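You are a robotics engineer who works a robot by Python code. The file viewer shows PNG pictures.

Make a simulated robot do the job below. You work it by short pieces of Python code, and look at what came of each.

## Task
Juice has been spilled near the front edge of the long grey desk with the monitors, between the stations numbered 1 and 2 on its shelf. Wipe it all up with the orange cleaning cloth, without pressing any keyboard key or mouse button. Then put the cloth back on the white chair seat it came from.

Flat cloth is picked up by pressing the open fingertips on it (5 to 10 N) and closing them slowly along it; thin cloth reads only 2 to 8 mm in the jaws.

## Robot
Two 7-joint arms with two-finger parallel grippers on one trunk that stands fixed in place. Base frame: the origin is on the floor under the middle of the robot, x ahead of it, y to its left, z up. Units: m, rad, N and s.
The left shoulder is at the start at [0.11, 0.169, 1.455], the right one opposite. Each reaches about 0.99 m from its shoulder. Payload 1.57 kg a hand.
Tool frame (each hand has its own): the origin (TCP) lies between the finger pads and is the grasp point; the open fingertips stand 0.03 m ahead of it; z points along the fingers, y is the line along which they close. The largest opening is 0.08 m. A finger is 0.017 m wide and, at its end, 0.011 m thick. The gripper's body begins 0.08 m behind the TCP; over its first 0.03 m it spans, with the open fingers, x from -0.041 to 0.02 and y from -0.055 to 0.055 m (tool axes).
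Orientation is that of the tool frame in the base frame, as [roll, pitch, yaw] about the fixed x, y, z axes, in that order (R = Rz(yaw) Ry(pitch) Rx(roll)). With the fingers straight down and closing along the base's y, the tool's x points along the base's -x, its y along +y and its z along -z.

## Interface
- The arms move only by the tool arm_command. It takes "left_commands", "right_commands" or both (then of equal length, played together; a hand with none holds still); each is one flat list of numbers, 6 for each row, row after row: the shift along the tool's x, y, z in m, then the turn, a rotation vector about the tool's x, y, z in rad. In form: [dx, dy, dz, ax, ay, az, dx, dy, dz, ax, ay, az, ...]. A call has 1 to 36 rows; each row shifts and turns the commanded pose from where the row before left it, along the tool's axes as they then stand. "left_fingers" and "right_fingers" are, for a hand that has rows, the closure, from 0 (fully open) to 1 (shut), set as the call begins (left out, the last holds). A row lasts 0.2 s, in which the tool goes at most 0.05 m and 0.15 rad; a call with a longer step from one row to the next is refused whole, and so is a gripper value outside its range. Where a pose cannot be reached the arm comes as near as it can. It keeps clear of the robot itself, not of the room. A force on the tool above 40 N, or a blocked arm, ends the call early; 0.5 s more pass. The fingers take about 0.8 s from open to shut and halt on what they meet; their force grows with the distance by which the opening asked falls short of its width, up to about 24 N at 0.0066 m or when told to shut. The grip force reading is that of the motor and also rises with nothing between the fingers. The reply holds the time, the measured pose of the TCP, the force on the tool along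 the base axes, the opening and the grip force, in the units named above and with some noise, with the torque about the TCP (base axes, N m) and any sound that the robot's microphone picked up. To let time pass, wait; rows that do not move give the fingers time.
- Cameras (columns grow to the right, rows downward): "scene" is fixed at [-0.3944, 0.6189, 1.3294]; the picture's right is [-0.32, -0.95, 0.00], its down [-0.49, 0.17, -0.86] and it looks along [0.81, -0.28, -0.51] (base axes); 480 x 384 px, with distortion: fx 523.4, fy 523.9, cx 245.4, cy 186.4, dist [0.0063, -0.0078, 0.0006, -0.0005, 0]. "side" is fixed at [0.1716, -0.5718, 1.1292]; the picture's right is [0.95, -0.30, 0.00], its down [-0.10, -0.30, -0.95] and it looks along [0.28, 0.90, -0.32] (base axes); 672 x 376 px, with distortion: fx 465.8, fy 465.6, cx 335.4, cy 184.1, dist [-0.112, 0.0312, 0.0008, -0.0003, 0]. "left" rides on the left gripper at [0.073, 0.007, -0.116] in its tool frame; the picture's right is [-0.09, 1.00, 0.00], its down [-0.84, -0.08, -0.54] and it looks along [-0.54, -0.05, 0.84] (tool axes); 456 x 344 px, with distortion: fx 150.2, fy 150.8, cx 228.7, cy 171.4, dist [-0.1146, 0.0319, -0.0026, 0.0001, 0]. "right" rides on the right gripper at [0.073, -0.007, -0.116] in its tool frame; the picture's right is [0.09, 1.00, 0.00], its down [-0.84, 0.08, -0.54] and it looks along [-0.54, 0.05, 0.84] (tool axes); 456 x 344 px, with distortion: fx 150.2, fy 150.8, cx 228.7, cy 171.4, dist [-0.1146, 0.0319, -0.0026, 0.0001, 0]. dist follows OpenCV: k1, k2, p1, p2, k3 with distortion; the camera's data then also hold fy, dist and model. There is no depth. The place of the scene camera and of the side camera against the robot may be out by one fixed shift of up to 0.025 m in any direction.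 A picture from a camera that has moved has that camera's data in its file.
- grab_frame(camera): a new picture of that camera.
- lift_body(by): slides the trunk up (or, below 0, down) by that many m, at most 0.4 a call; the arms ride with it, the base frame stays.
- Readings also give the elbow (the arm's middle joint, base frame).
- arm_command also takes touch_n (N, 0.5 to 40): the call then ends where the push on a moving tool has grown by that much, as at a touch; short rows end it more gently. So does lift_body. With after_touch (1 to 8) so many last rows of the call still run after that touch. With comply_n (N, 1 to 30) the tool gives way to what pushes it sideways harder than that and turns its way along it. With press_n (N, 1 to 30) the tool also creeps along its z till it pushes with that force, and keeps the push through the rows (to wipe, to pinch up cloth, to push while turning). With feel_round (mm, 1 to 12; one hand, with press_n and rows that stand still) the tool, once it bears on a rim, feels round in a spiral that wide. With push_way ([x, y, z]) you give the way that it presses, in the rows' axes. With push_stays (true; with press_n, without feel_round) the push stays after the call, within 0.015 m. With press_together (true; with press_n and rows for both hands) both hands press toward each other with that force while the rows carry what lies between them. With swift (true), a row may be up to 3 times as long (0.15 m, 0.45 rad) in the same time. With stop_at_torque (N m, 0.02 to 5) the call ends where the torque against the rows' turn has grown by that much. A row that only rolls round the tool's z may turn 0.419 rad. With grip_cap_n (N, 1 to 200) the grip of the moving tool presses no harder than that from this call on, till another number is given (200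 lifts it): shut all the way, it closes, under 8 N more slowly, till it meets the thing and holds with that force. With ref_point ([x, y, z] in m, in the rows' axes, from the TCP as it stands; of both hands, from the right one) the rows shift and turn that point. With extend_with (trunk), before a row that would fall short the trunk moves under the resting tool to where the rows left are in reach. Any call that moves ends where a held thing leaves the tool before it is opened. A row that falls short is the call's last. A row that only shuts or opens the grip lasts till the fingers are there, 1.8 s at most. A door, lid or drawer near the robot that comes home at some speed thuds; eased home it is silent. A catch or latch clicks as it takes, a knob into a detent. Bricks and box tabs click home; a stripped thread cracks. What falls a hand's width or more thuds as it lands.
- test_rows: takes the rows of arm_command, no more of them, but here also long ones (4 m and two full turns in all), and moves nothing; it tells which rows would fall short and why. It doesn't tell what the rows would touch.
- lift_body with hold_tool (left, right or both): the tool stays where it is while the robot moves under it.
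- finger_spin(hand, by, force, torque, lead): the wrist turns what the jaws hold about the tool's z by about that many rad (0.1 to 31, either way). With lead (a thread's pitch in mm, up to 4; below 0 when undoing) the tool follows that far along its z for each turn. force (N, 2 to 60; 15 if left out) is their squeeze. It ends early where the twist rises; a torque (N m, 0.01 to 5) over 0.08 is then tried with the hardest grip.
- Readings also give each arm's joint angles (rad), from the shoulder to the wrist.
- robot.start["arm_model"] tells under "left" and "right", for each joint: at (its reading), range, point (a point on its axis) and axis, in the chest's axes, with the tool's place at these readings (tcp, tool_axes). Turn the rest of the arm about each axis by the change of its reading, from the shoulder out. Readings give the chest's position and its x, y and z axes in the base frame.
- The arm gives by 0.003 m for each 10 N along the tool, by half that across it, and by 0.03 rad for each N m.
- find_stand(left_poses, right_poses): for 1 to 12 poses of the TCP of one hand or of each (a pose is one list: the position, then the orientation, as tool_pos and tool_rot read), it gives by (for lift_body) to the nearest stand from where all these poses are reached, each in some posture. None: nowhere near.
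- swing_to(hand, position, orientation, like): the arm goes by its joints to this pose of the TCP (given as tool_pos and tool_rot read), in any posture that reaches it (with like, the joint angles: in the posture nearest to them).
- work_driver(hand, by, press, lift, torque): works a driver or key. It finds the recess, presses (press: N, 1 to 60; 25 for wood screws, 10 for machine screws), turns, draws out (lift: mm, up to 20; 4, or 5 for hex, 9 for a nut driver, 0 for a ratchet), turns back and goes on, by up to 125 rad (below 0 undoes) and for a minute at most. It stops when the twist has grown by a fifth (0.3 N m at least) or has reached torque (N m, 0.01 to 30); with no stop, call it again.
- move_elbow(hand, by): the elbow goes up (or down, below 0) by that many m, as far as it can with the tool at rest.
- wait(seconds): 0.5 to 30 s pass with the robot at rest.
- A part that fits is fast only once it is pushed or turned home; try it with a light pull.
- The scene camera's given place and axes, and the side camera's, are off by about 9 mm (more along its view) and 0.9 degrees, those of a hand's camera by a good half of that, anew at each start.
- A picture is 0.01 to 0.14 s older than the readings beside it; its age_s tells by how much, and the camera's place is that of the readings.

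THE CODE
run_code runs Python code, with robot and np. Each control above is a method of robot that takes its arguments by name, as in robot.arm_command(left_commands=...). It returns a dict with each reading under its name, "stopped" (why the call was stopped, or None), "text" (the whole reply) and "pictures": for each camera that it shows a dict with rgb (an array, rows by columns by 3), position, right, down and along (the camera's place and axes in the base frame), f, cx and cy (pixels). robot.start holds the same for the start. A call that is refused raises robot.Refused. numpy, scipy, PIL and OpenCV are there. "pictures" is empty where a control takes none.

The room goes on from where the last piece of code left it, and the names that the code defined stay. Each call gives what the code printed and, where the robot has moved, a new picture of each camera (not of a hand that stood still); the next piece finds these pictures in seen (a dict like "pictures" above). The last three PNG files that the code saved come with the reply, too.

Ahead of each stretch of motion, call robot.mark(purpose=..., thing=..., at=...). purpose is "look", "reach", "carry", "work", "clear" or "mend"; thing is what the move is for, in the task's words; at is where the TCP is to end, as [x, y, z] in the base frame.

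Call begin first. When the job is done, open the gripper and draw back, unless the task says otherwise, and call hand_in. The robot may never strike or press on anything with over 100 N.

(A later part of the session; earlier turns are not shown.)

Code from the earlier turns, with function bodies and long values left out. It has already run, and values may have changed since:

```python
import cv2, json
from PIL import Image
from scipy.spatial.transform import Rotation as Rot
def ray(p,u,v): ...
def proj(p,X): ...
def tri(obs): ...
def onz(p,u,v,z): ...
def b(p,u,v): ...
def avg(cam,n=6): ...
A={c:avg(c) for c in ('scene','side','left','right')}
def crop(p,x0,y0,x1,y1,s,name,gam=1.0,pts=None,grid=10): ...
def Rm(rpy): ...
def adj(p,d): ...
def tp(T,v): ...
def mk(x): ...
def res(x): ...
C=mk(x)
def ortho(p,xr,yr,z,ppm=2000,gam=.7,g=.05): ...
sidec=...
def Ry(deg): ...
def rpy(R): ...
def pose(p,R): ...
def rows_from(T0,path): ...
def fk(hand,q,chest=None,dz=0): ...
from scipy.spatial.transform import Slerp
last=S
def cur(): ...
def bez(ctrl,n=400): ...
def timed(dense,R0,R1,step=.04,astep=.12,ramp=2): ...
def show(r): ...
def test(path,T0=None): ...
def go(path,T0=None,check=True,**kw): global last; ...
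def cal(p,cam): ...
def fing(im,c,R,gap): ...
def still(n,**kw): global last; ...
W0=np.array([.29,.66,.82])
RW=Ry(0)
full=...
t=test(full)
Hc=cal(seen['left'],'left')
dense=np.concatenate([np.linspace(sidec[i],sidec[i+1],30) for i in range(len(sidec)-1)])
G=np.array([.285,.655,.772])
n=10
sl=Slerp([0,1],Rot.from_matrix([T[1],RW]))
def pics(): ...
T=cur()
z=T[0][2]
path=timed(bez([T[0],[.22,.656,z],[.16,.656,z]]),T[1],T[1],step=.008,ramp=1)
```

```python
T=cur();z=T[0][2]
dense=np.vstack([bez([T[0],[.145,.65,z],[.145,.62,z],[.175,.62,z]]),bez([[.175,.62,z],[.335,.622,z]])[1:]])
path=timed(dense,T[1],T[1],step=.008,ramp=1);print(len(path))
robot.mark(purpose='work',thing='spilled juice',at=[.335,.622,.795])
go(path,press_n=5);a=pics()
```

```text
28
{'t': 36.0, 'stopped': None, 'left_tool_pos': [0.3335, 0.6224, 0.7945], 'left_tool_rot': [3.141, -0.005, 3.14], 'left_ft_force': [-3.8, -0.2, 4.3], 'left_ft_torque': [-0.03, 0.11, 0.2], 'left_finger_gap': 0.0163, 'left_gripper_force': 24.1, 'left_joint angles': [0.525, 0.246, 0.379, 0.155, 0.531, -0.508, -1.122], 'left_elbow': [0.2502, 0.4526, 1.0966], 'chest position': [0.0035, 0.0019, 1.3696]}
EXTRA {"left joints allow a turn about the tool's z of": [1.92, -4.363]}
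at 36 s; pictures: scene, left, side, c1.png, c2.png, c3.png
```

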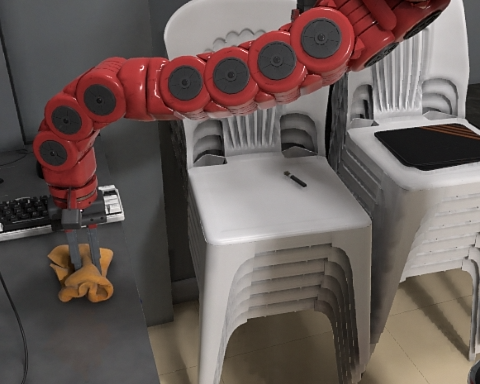

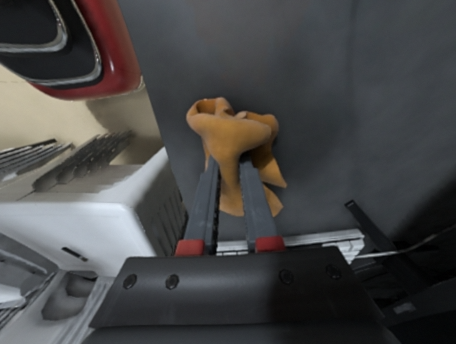

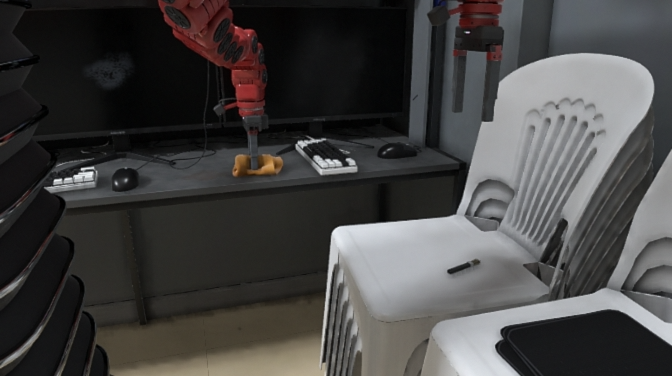

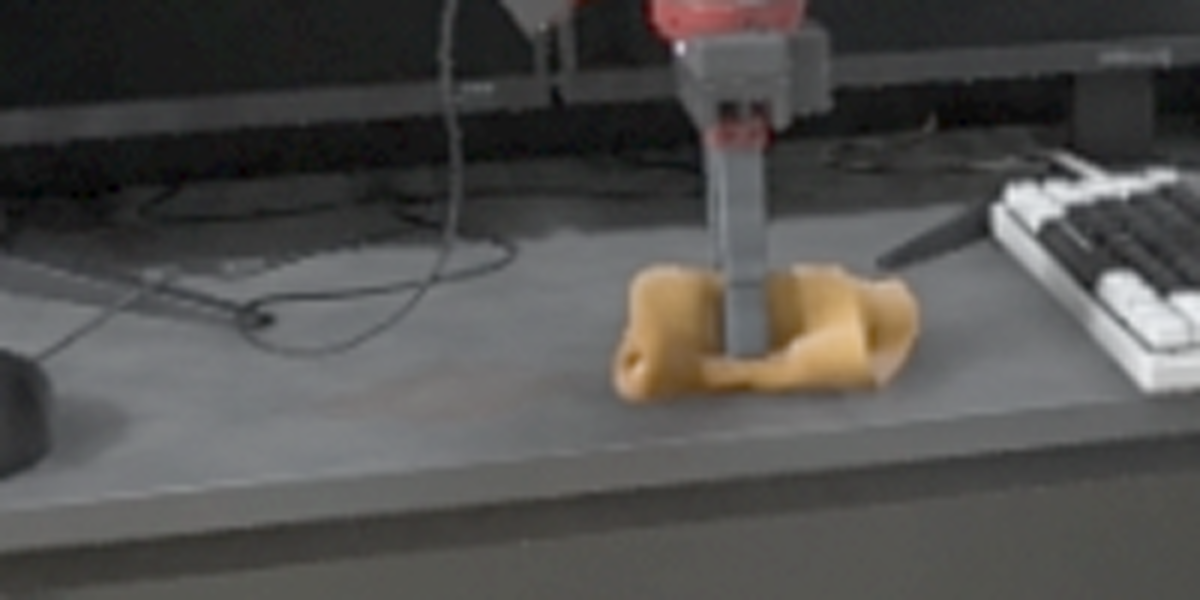

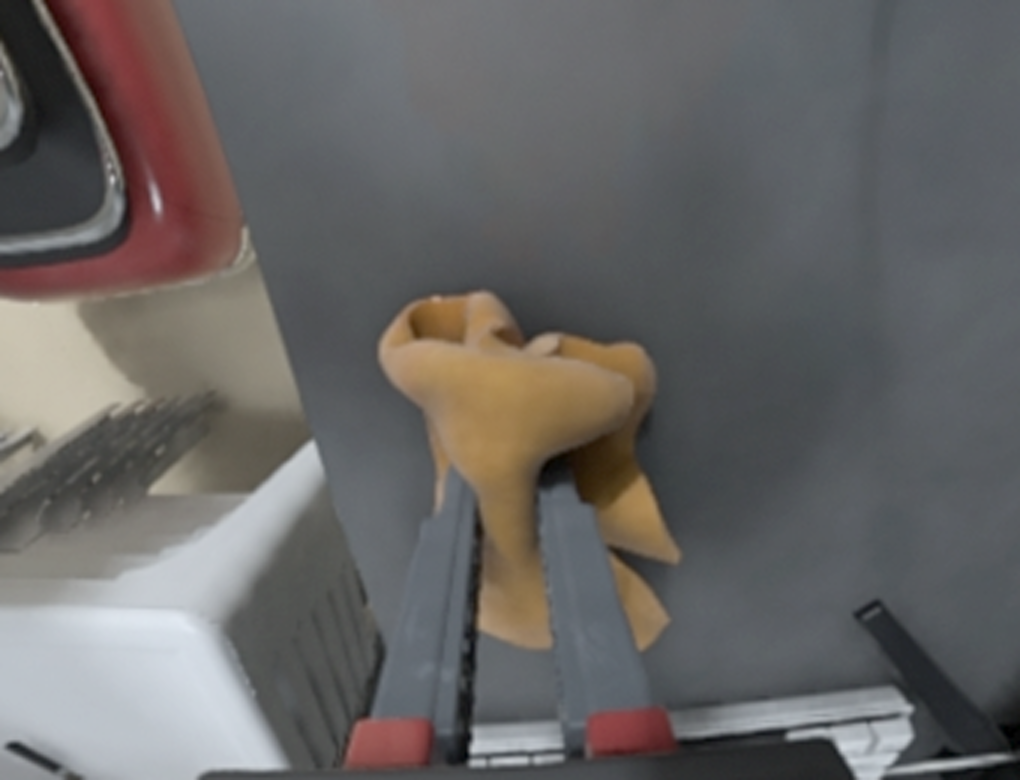

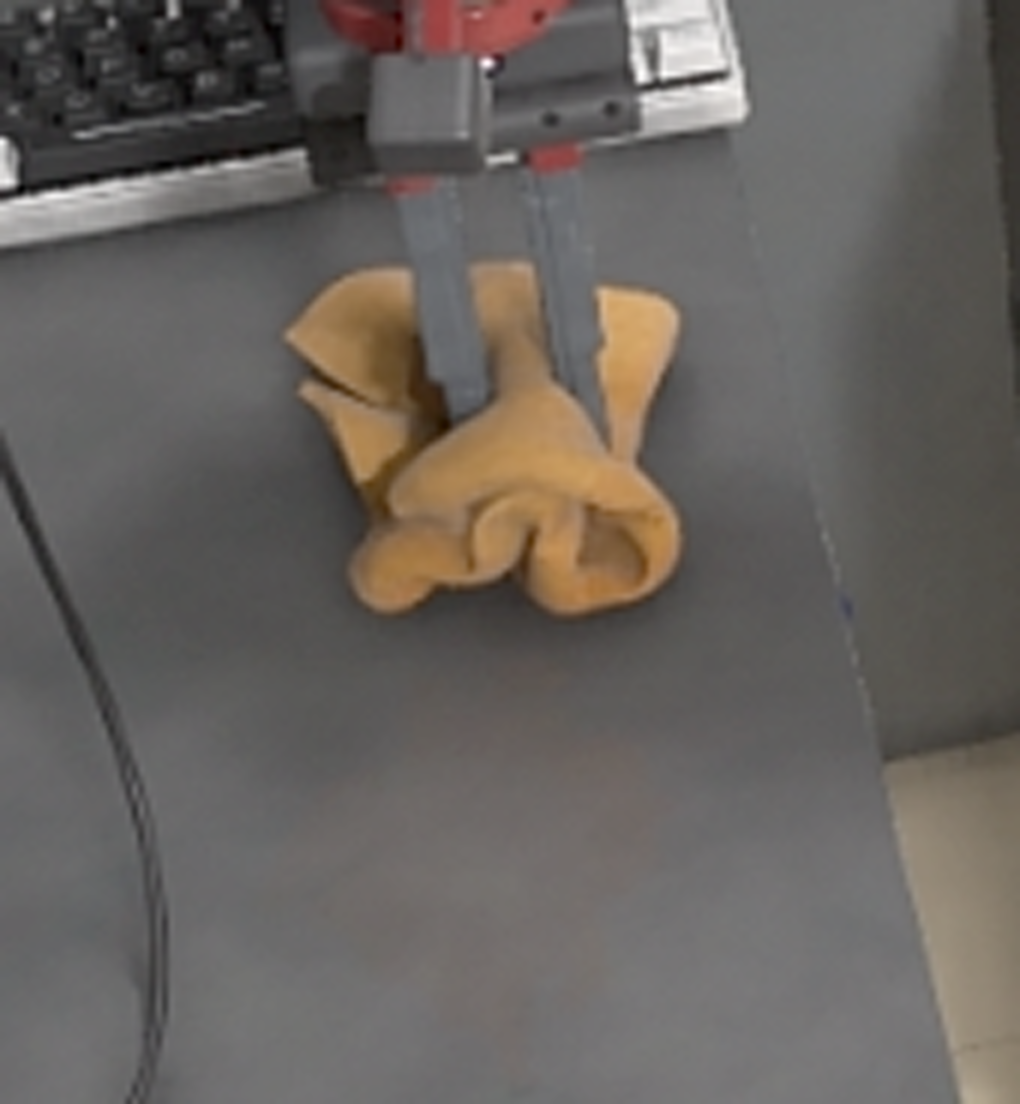

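```python
def tint(p,s=1.5):
    im=cv2.GaussianBlur(p['rgb'].astype('f4'),(0,0),s) if 'f32' not in p else cv2.GaussianBlur(p['f32'],(0,0),s)
    return im[...,0]-im[...,2]
def avg(cam,n=6):
    ims=[]
    for i in range(n):
        p=robot.grab_frame(camera=cam)['pictures'][cam];ims.append(p['rgb'].astype('f4'))
    p=dict(p);p['f32']=np.mean(ims,0);p['rgb']=p['f32'].round().astype(np.uint8);return p
def filmmap(name='c1.png'):
    out=[];a={}
    for c in('scene','side','left'):
        p=avg(c,6);a[c]=p;t=tint(p,1.2);q=cal(p,c)
        q['rgb']=cv2.applyColorMap(np.clip((t+8)*10,0,255).astype(np.uint8),cv2.COLORMAP_INFERNO)[...,::-1].copy()
        out.append(ortho(q,(.03,.47),(.52,.78),.748,2000,1))
    t=tint(a['scene']);print('film max',t[315:380,45:110].max(),'mean',t[322:358,55:105].mean(),'clean',t[330:380,120:140].mean())
    Image.fromarray(np.hstack(out)).save(name);return a
a=filmmap();t0=tint(A['scene']);print('start',t0[330:345,65:95].mean(),t0[330:380,120:140].mean(),t0[290:310,55:105].mean(),t0[368:382,55:105].mean())
```

```text
film max 11.51165 mean 6.8103976 clean 0.25266245
start 85.33602 -0.36579663 0.64041734 -0.18368247
at 36 s; pictures: c1.png
```

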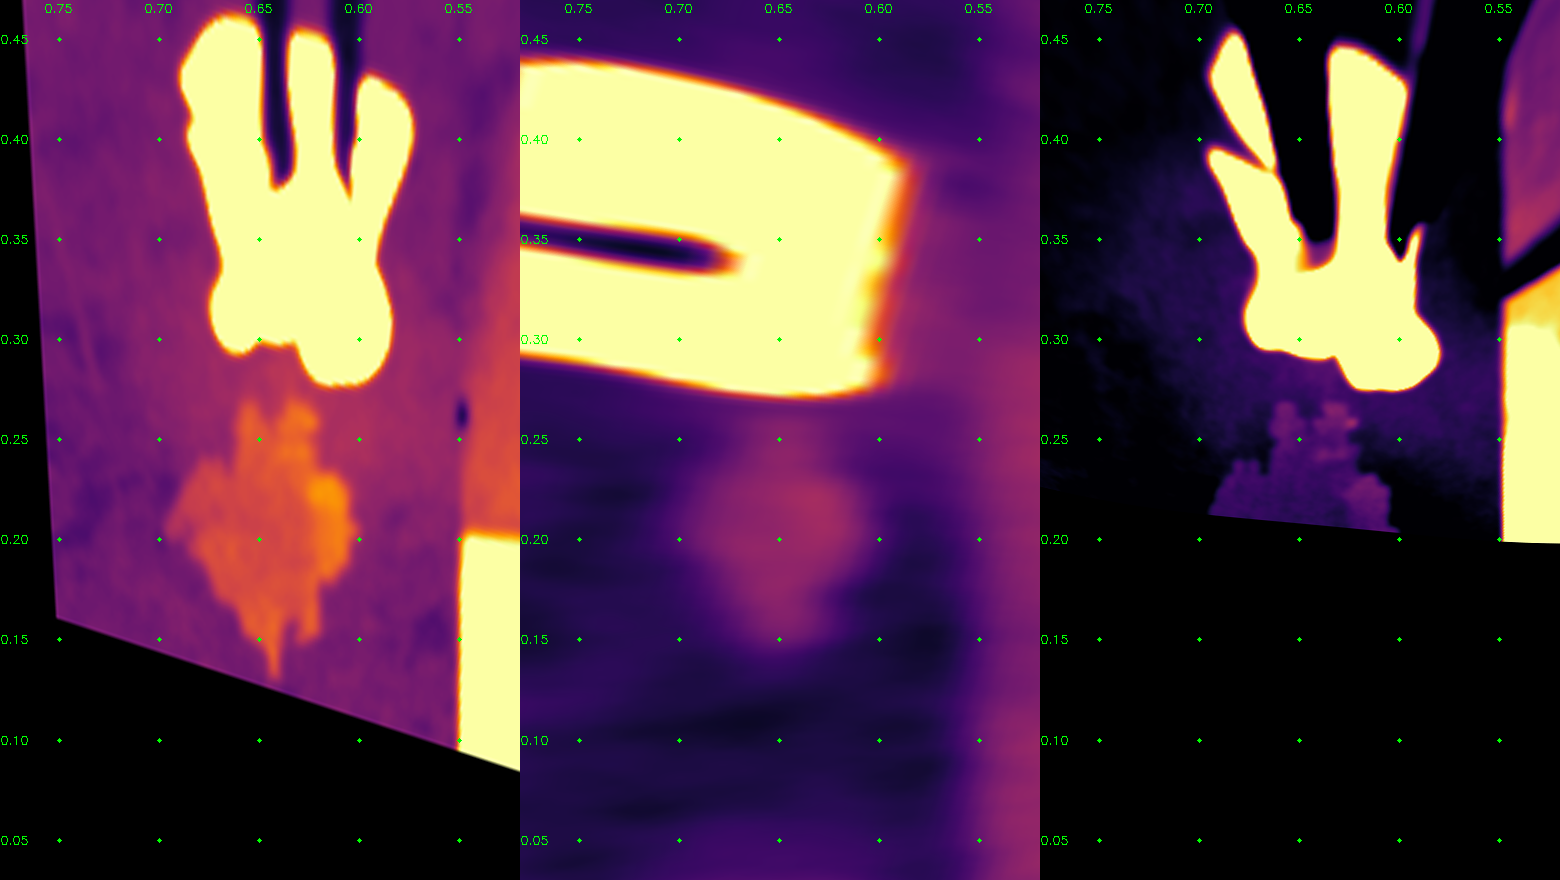

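```python
T=cur();z=T[0][2]
d1=np.vstack([bez([T[0],[.315,.645,z],[.30,.661,z],[.26,.661,z]]),bez([[.26,.661,z],[.175,.661,z]])[1:],bez([[.175,.661,z],[.145,.661,z],[.135,.652,z],[.135,.64,z]])[1:]])
d2=np.vstack([bez([[.135,.64,z],[.135,.626,z],[.145,.617,z],[.175,.617,z]]),bez([[.175,.617,z],[.27,.617,z],[.345,.625,z]])[1:]])
p1=timed(d1,T[1],RW,step=.009,ramp=1);print(len(p1))
robot.mark(purpose='work',thing='spilled juice',at=[.345,.625,.795])
go(p1,press_n=7)
T=cur();d2[:,2]=T[0][2];d2[0]=T[0]
go(timed(d2,T[1],T[1],step=.009,ramp=1),press_n=7,check=False)
a=filmmap();crop(a['scene'],0,200,170,384,6,'c3.png',.7,grid=0);
```

```text
26
{'t': 42.0, 'stopped': None, 'left_tool_pos': [0.1363, 0.6412, 0.794], 'left_tool_rot': [3.136, 0.008, 3.136], 'left_ft_force': [2.0, 3.7, 7.8], 'left_ft_torque': [0.07, -0.12, 0.21], 'left_finger_gap': 0.0163, 'left_gripper_force': 24.0, 'left_joint angles': [0.855, 0.162, 0.463, 0.222, 0.794, -0.531, -1.388], 'left_elbow': [0.0945, 0.4497, 1.0848], 'chest position': [0.0034, 0.0022, 1.3697]}
EXTRA {"left joints allow a turn about the tool's z of": [1.571, -4.887]}
{'t': 47.8, 'stopped': None, 'left_tool_pos': [0.3432, 0.6256, 0.7939], 'left_tool_rot': [3.141, 0.003, 3.136], 'left_ft_force': [-2.6, -0.2, 5.4], 'left_ft_torque': [-0.04, 0.07, 0.16], 'left_finger_gap': 0.0164, 'left_gripper_force': 24.7, 'left_joint angles': [0.56, 0.262, 0.346, 0.145, 0.473, -0.501, -1.131], 'left_elbow': [0.2595, 0.4563, 1.0977], 'chest position': [0.002, 0.0019, 1.3695]}
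EXTRA {"left joints allow a turn about the tool's z of": [1.92, -4.363]}
film max 4.308647 mean 1.9826473 clean 0.24342267
at 48 s; pictures: scene, left, side, c1.png, c3.png
```

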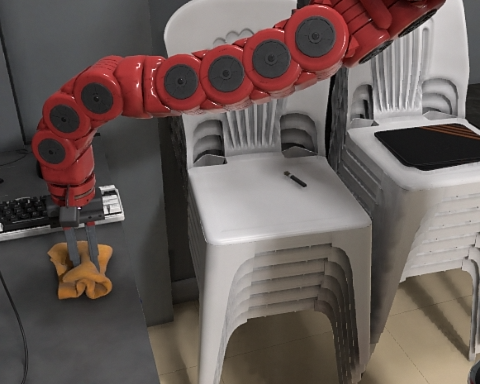

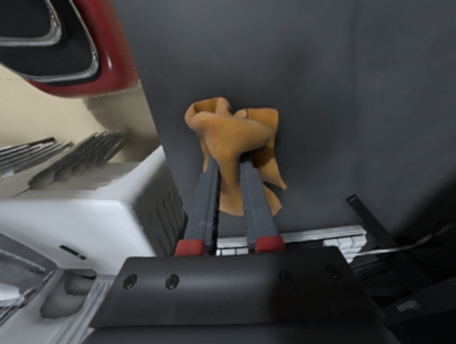

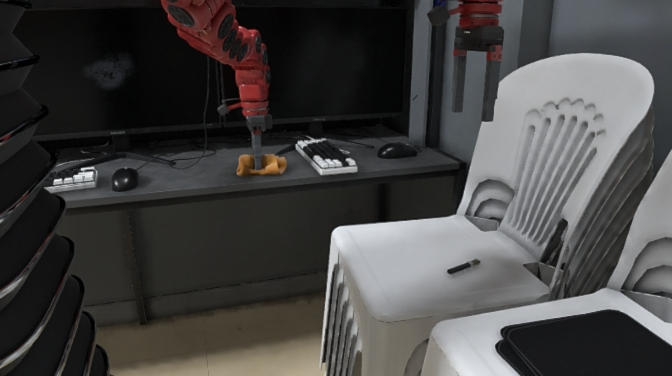

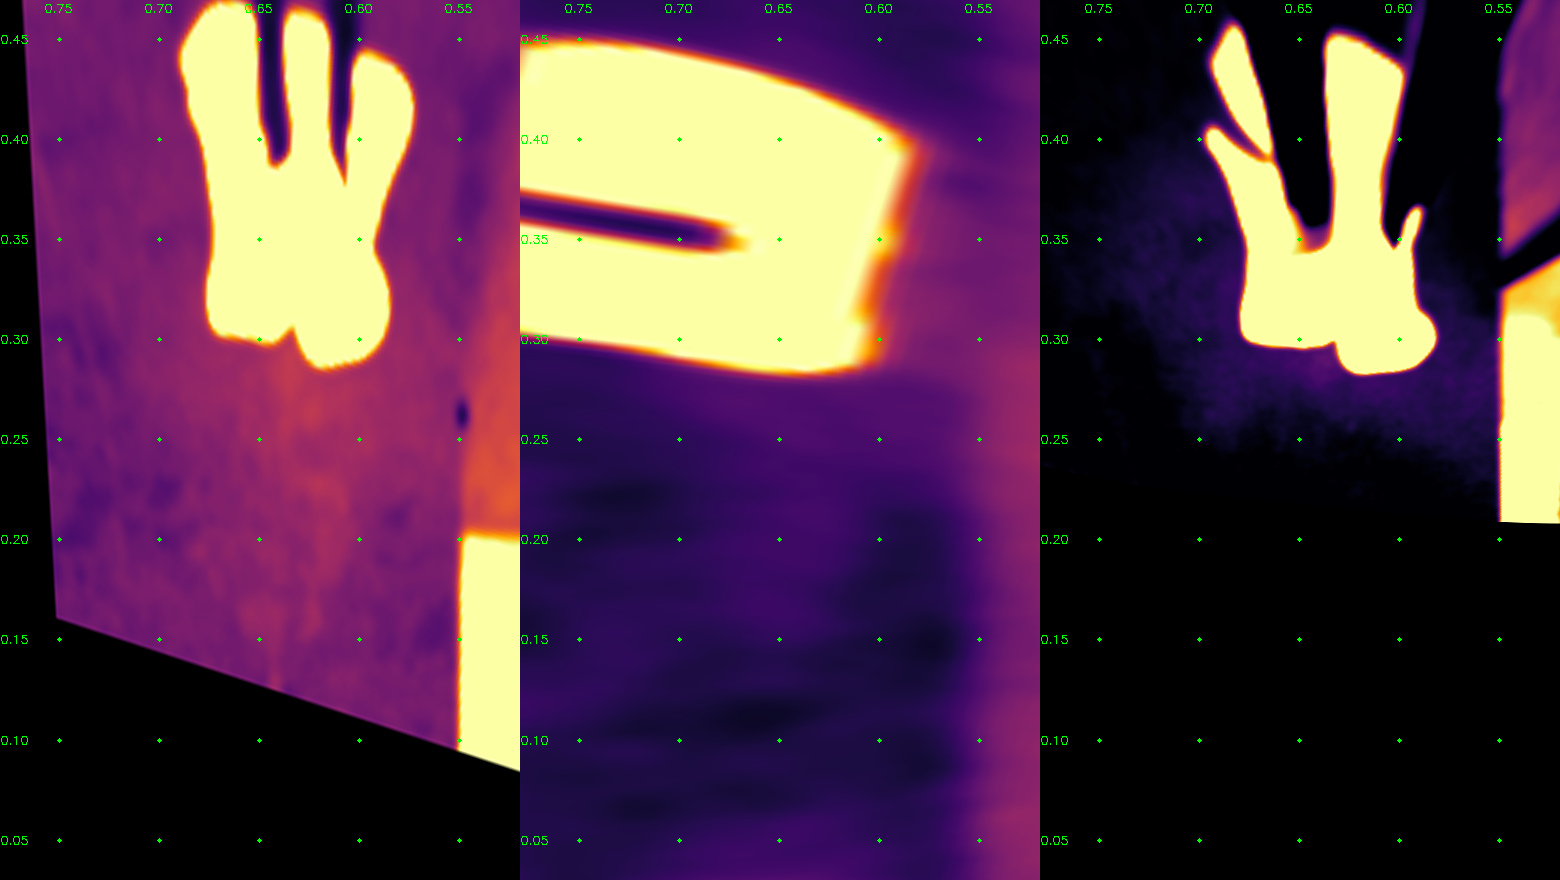

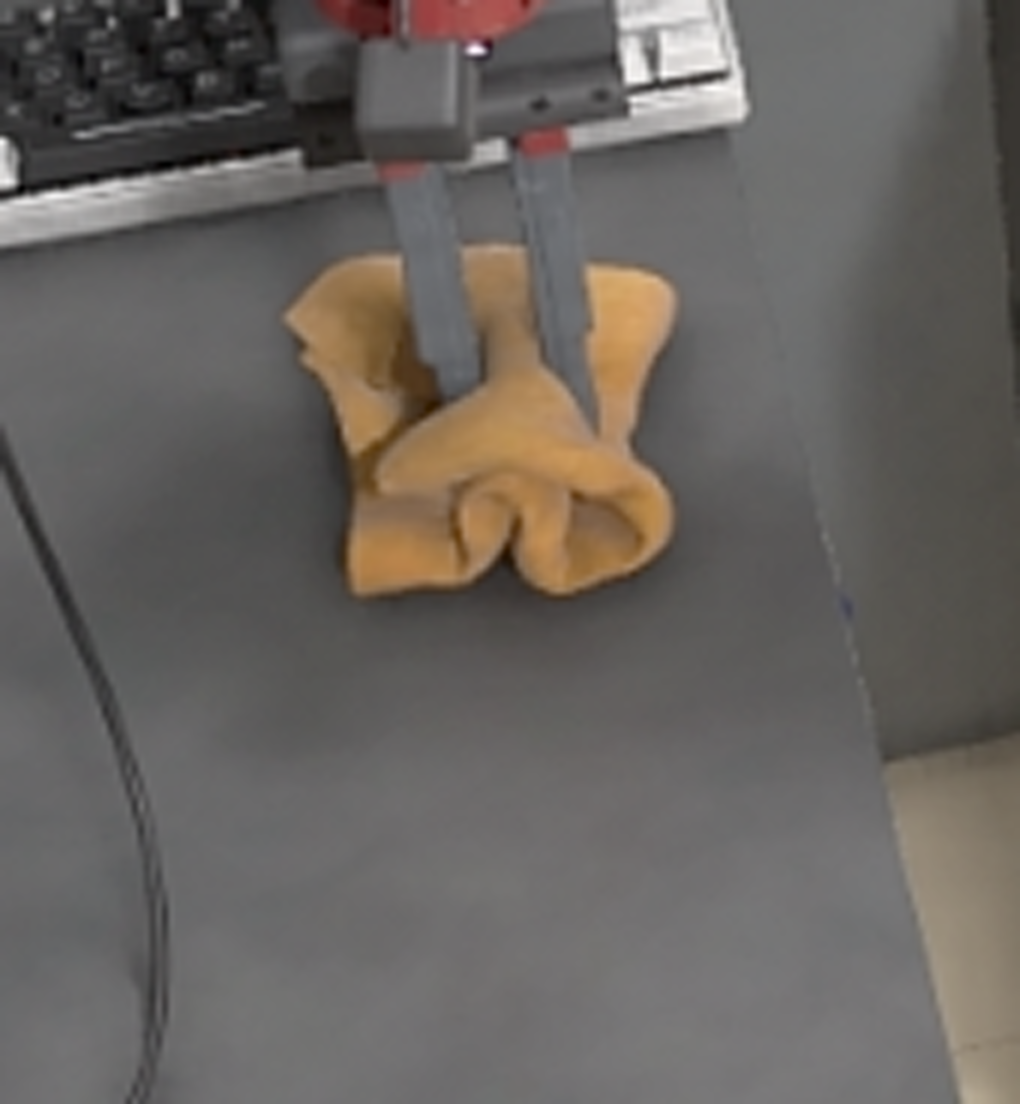

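```python
T=cur();z=T[0][2]
d=np.vstack([bez([T[0],[.32,.645,z],[.30,.655,z],[.26,.655,z]]),bez([[.26,.655,z],[.17,.655,z]])[1:],bez([[.17,.655,z],[.125,.655,z],[.125,.621,z],[.17,.621,z]])[1:],bez([[.17,.621,z],[.27,.621,z],[.335,.626,z]])[1:]])
p1=timed(d,T[1],RW,step=.0125,ramp=1);print(len(p1))
robot.mark(purpose='work',thing='spilled juice',at=[.335,.626,.795])
go(p1,press_n=7)
a=filmmap();crop(a['scene'],0,200,170,384,6,'c3.png',.7,grid=0);
```

```text
36
{'t': 55.5, 'stopped': None, 'left_tool_pos': [0.336, 0.6247, 0.7925], 'left_tool_rot': [-3.141, 0.0, 3.142], 'left_ft_force': [-3.2, 0.4, 6.0], 'left_ft_torque': [-0.05, 0.12, 0.14], 'left_finger_gap': 0.0164, 'left_gripper_force': 24.3, 'left_joint angles': [0.588, 0.25, 0.344, 0.162, 0.483, -0.51, -1.117], 'left_elbow': [0.2494, 0.4519, 1.0946], 'chest position': [0.0022, 0.0021, 1.3695]}
EXTRA {"left joints allow a turn about the tool's z of": [1.92, -4.363]}
film max 4.1837616 mean 1.2987447 clean 0.22906765
at 56 s; pictures: scene, left, side, c1.png, c3.png
```

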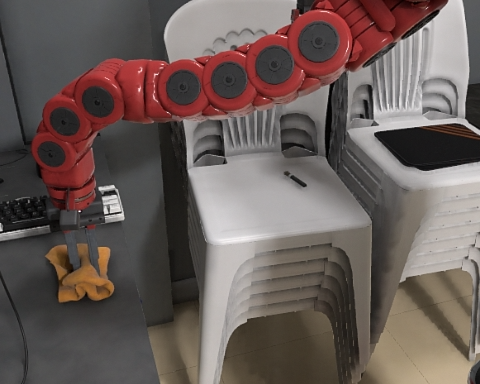

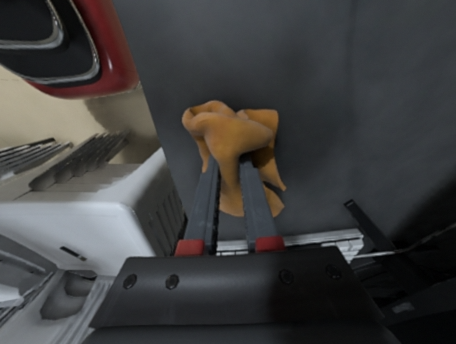

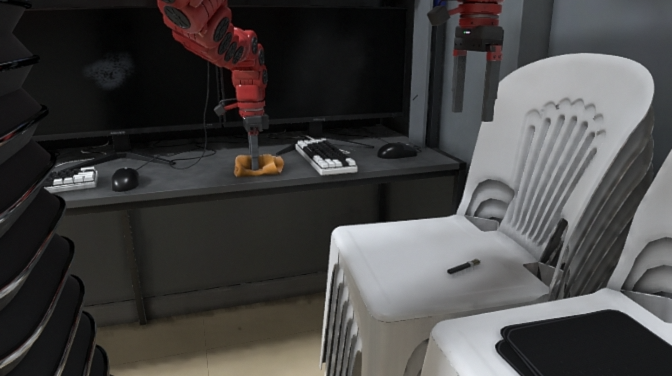

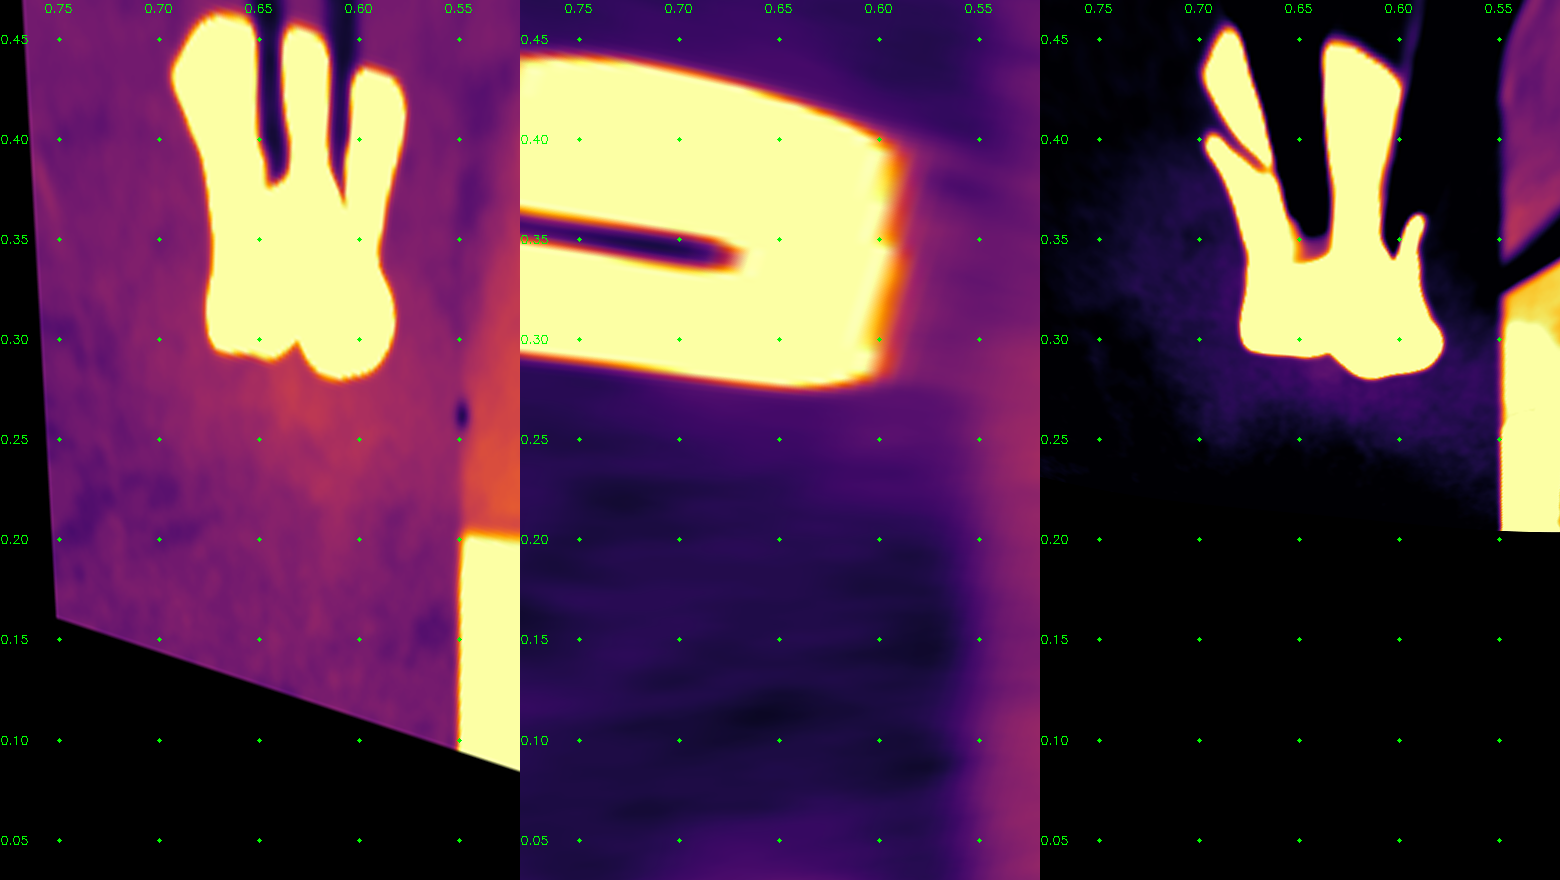

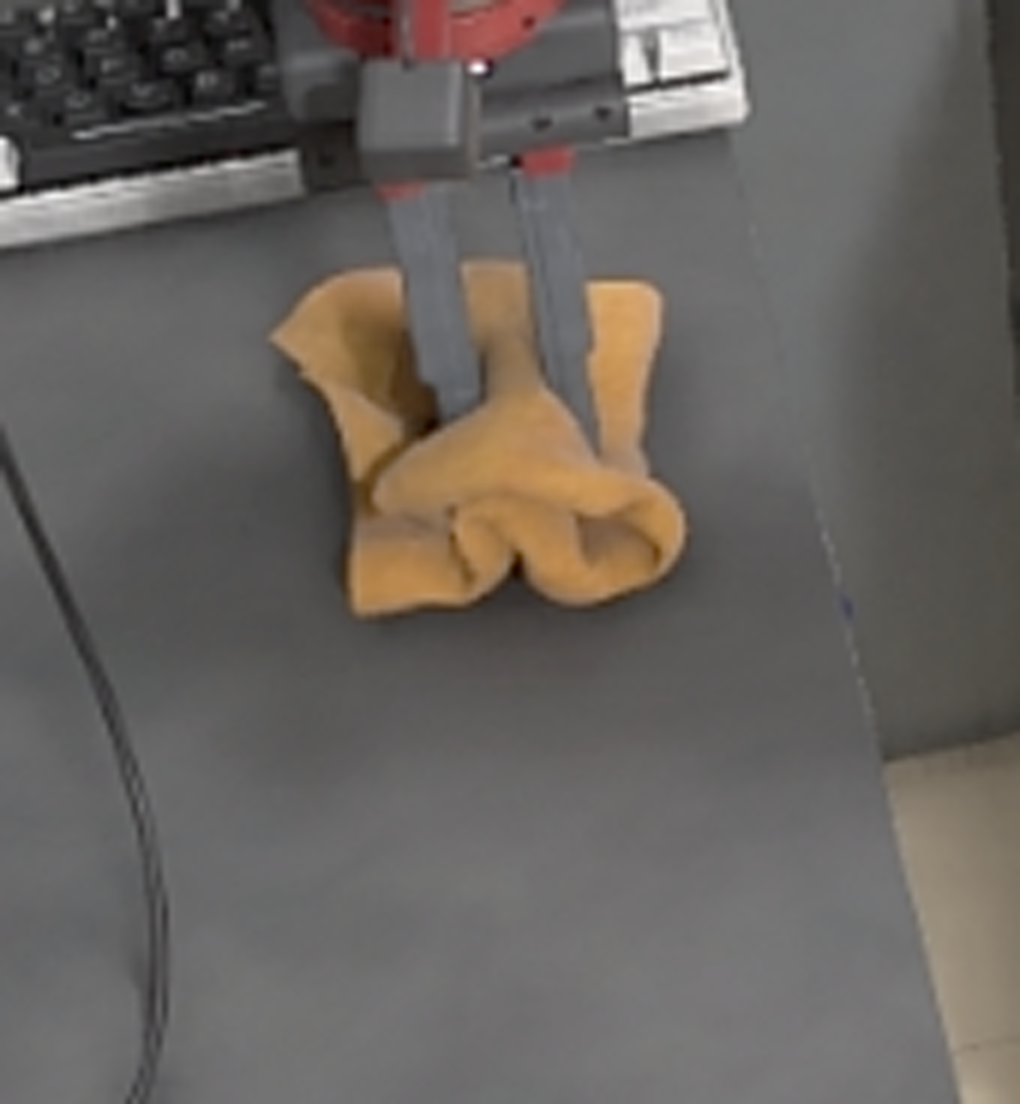

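```python
T=cur();PL=np.array([.562,.247,.75])
path=timed(bez([T[0],[.336,.625,.93],[.33,.47,.94],[.50,.29,.92],[.562,.247,.86],PL]),T[1],Ry(66),step=.04,astep=.11)
for p,R in path: print(p, p+R@[-.1,.03,.085])
t=test(path+[([.562,.247,.71],Ry(66))]);print(t)
if t=='every row is in reach':
    robot.mark(purpose='carry',thing='orange cleaning cloth',at=[.562,.247,.728])
    go(path)
    a=filmmap();crop(a['scene'],0,200,170,384,6,'c3.png',.7,grid=0);crop(a['side'],325,170,495,290,7,'c2.png',grid=0);
```

```text
[0.336  0.6241 0.8057] [0.4352 0.6567 0.7207]
[0.3362 0.6188 0.8316] [0.4336 0.6563 0.7466]
[0.3388 0.5988 0.8655] [0.4331 0.6437 0.7805]
[0.3462 0.568  0.8891] [0.4367 0.62   0.8041]
[0.3581 0.5329 0.9032] [0.4444 0.5917 0.8182]
[0.3734 0.497  0.9106] [0.4549 0.5623 0.8256]
[0.3912 0.4616 0.9132] [0.4674 0.5329 0.8282]
[0.411  0.4272 0.9122] [0.4816 0.5042 0.8272]
[0.4324 0.394  0.908 ] [0.4968 0.4762 0.823 ]
[0.4551 0.3623 0.9006] [0.513  0.4491 0.8156]
[0.4786 0.3322 0.8897] [0.5297 0.4232 0.8047]
[0.5025 0.3044 0.8745] [0.5465 0.3991 0.7895]
[0.5256 0.2799 0.8536] [0.5622 0.3777 0.7685]
[0.5455 0.2608 0.8251] [0.5744 0.3611 0.7401]
[0.5582 0.2499 0.7893] [0.5794 0.3521 0.7043]
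[0.5616 0.2473 0.7632] [0.5775 0.3505 0.6782]
[0.562 0.247 0.75 ] [0.5753 0.3506 0.665 ]
every row is in reach
{'t': 59.6, 'stopped': None, 'left_tool_pos': [0.5651, 0.246, 0.7489], 'left_tool_rot': [-3.138, 0.005, -2.002], 'left_ft_force': [-0.3, 0.5, -0.1], 'left_ft_torque': [-0.02, 0.03, -0.2], 'left_finger_gap': 0.0159, 'left_gripper_force': 24.3, 'left_joint angles': [-0.45, 0.162, 0.394, 0.206, 0.679, -0.494, 1.086], 'left_elbow': [0.3727, 0.2331, 1.0578], 'chest position': [0.0037, 0.0023, 1.3693]}
EXTRA {"left joints allow a turn about the tool's z of": [4.014, -2.269]}
film max 1.0180893 mean -0.12978786 clean -0.38841838
at 60 s; pictures: scene, left, side, c1.png, c3.png, c2.png
```

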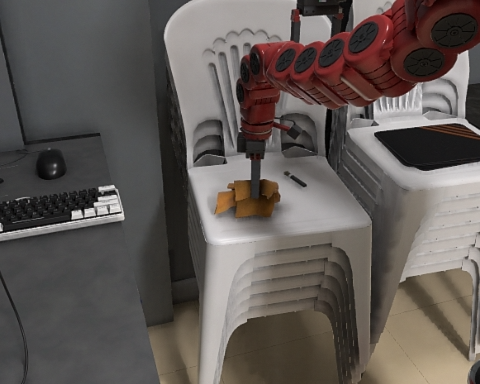

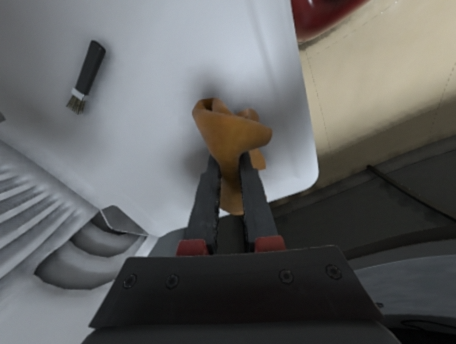

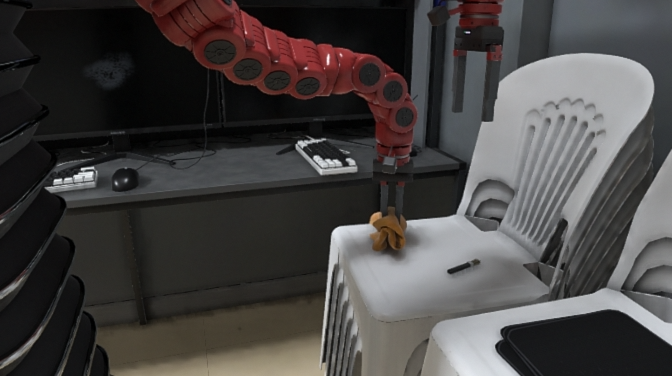

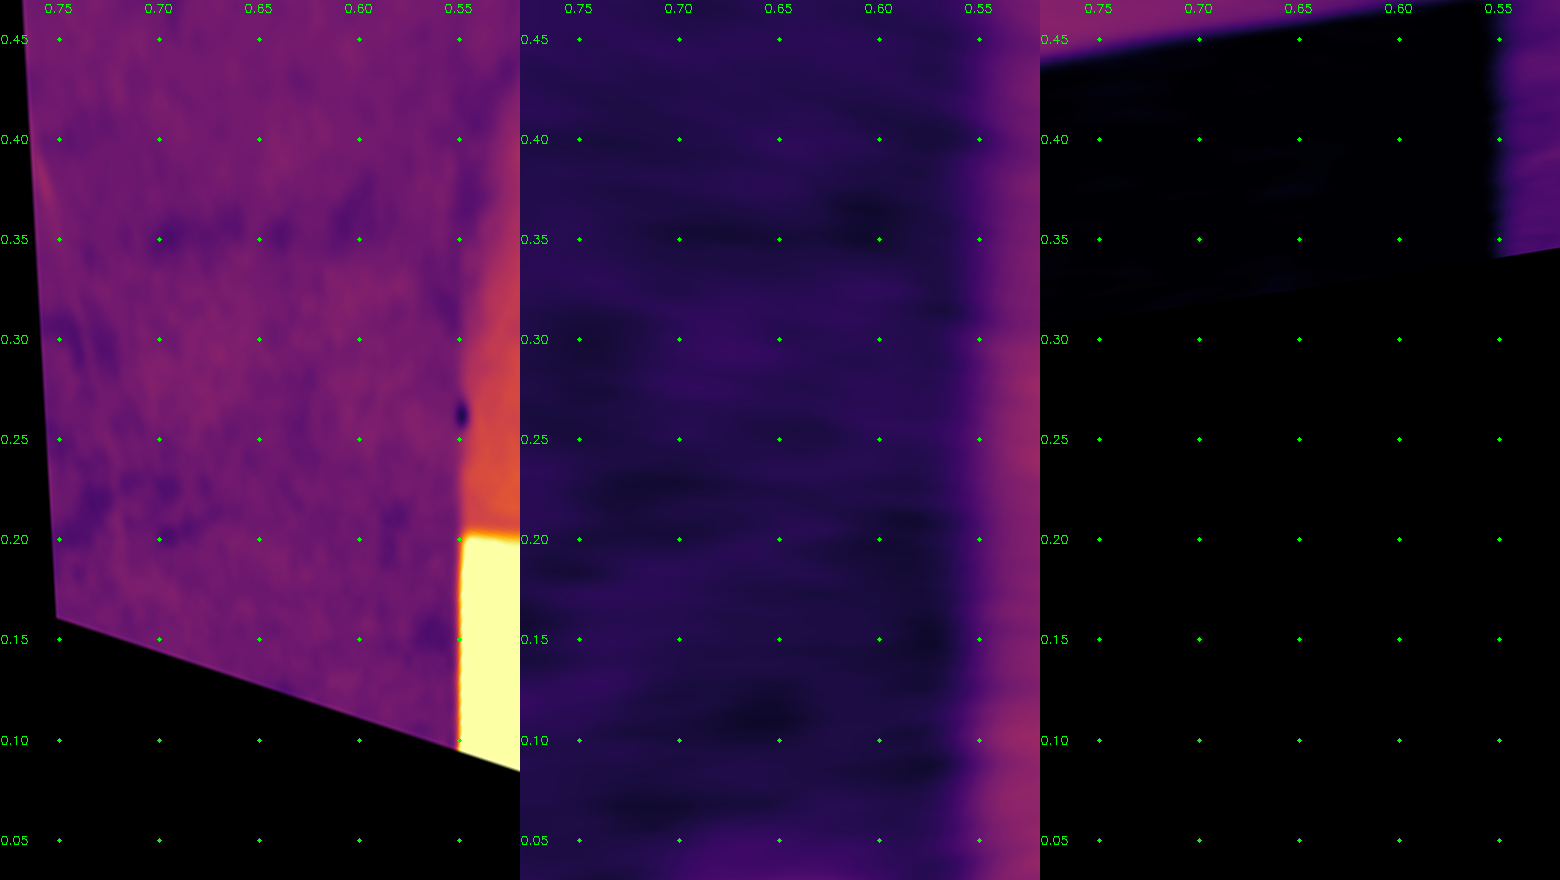

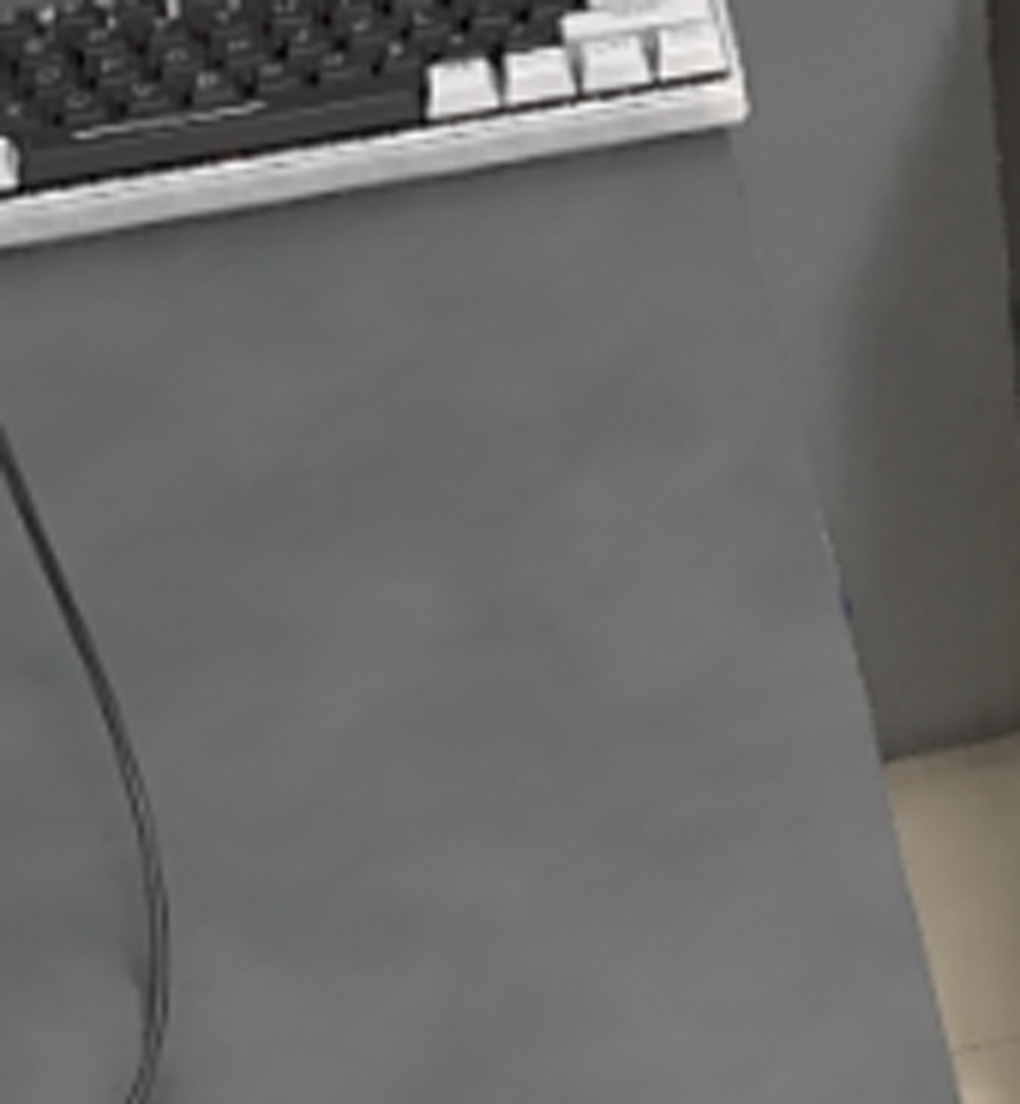

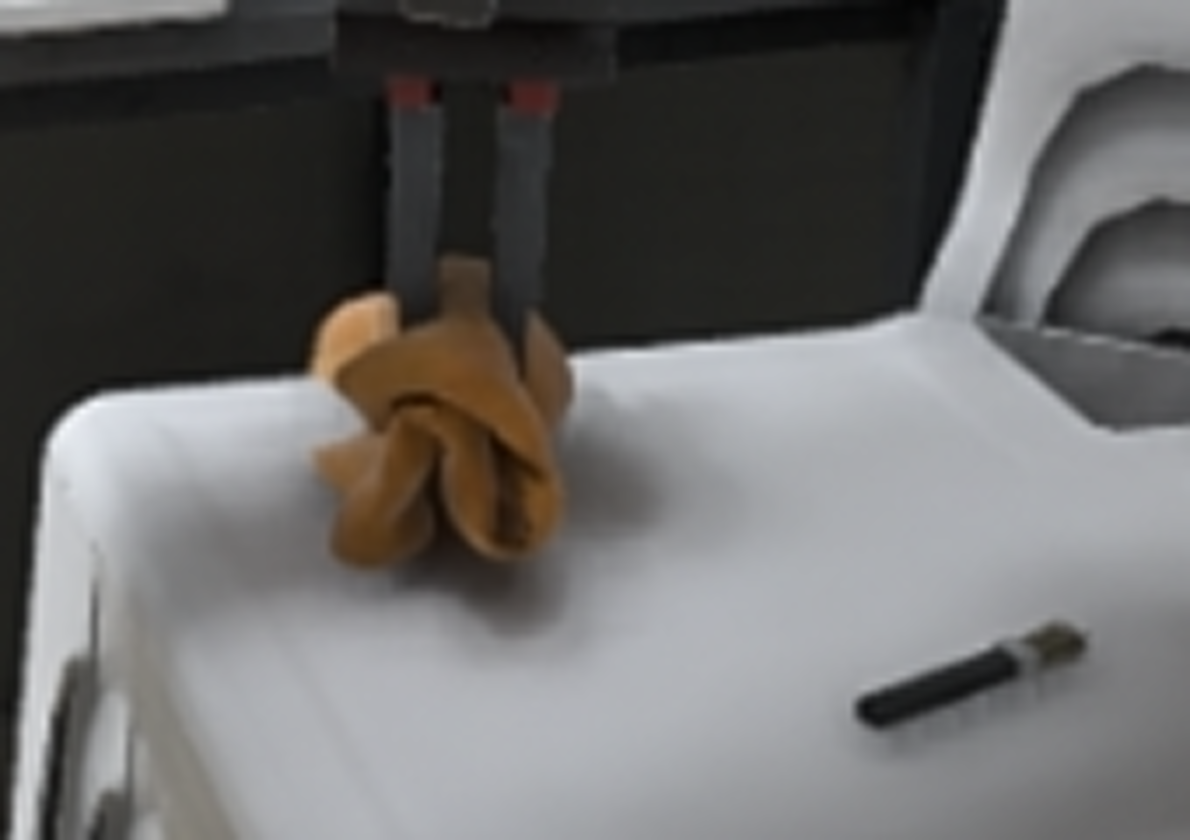

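```python
T=cur();G=np.array([.563,.247,.722]);n=6
path=[(T[0]+(G-T[0])*i/n,T[1]) for i in range(1,n+1)]
robot.mark(purpose='carry',thing='orange cleaning cloth',at=[.563,.247,.728])
go(path,touch_n=3)
END=[.545,.28,.87]
robot.mark(purpose='clear',thing='orange cleaning cloth',at=END)
still(4,left_fingers=0.0)
T=cur()
go(timed(bez([T[0],T[0]+[0,0,.09],END]),T[1],T[1],step=.03))
a={c:avg(c,3) for c in('scene','side','left')}
crop(a['side'],325,170,495,290,7,'c1.png',grid=0);crop(a['scene'],180,140,330,260,7,'c2.png',grid=0);
```

```text
{'t': 61.6, 'stopped': "stopped in row 6 (left hand): the force on the tool changed by as much as was asked; the commanded pose now lies on the row's line, as far along as the tool got", 'left_tool_pos': [0.5629, 0.2483, 0.7279], 'left_tool_rot': [-3.134, 0.0, -1.989], 'left_ft_force': [1.0, 0.1, 2.6], 'left_ft_torque': [0.0, -0.03, -0.2], 'left_finger_gap': 0.0161, 'left_gripper_force': 24.3, 'left_joint angles': [-0.454, 0.175, 0.374, 0.168, 0.646, -0.457, 1.033], 'left_elbow': [0.3782, 0.2271, 1.0529], 'chest position': [0.0036, 0.0022, 1.3693]}
EXTRA {"left joints allow a turn about the tool's z of": [4.014, -2.269], 'stopped in row 6 (left hand)': "the force on the tool changed by as much as was asked; the commanded pose now lies on the row's line, as far along as the tool got"}
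{'t': 63.2, 'stopped': None, 'left_tool_pos': [0.5632, 0.248, 0.7274], 'left_tool_rot': [-3.135, 0.0, -1.981], 'left_ft_force': [-0.6, -0.1, 0.5], 'left_ft_torque': [0.0, 0.02, 0.01], 'left_finger_gap': 0.08, 'left_gripper_force': 0.1, 'left_joint angles': [-0.454, 0.178, 0.372, 0.164, 0.642, -0.457, 1.035], 'left_elbow': [0.3788, 0.2263, 1.0511], 'chest position': [0.0038, 0.0023, 1.3693]}
EXTRA {'left_mean force': [0.05, 0.09, 0.6], 'right_mean force': [-0.05, 0.06, -0.09], "left joints allow a turn about the tool's z of": [4.014, -2.269]}
{'t': 65.2, 'stopped': None, 'left_tool_pos': [0.5459, 0.2808, 0.8702], 'left_tool_rot': [-3.139, 0.003, -1.982], 'left_ft_force': [0.3, 0.0, -0.7], 'left_ft_torque': [0.03, 0.02, 0.0], 'left_finger_gap': 0.08, 'left_gripper_force': 0.1, 'left_joint angles': [-0.257, 0.129, 0.531, 0.354, 1.011, -0.625, 1.276], 'left_elbow': [0.3461, 0.3012, 1.1147], 'chest position': [0.0036, 0.001, 1.3697]}
EXTRA {"left joints allow a turn about the tool's z of": [4.189, -1.745]}
at 65 s; pictures: scene, left, side, c1.png, c2.png
```

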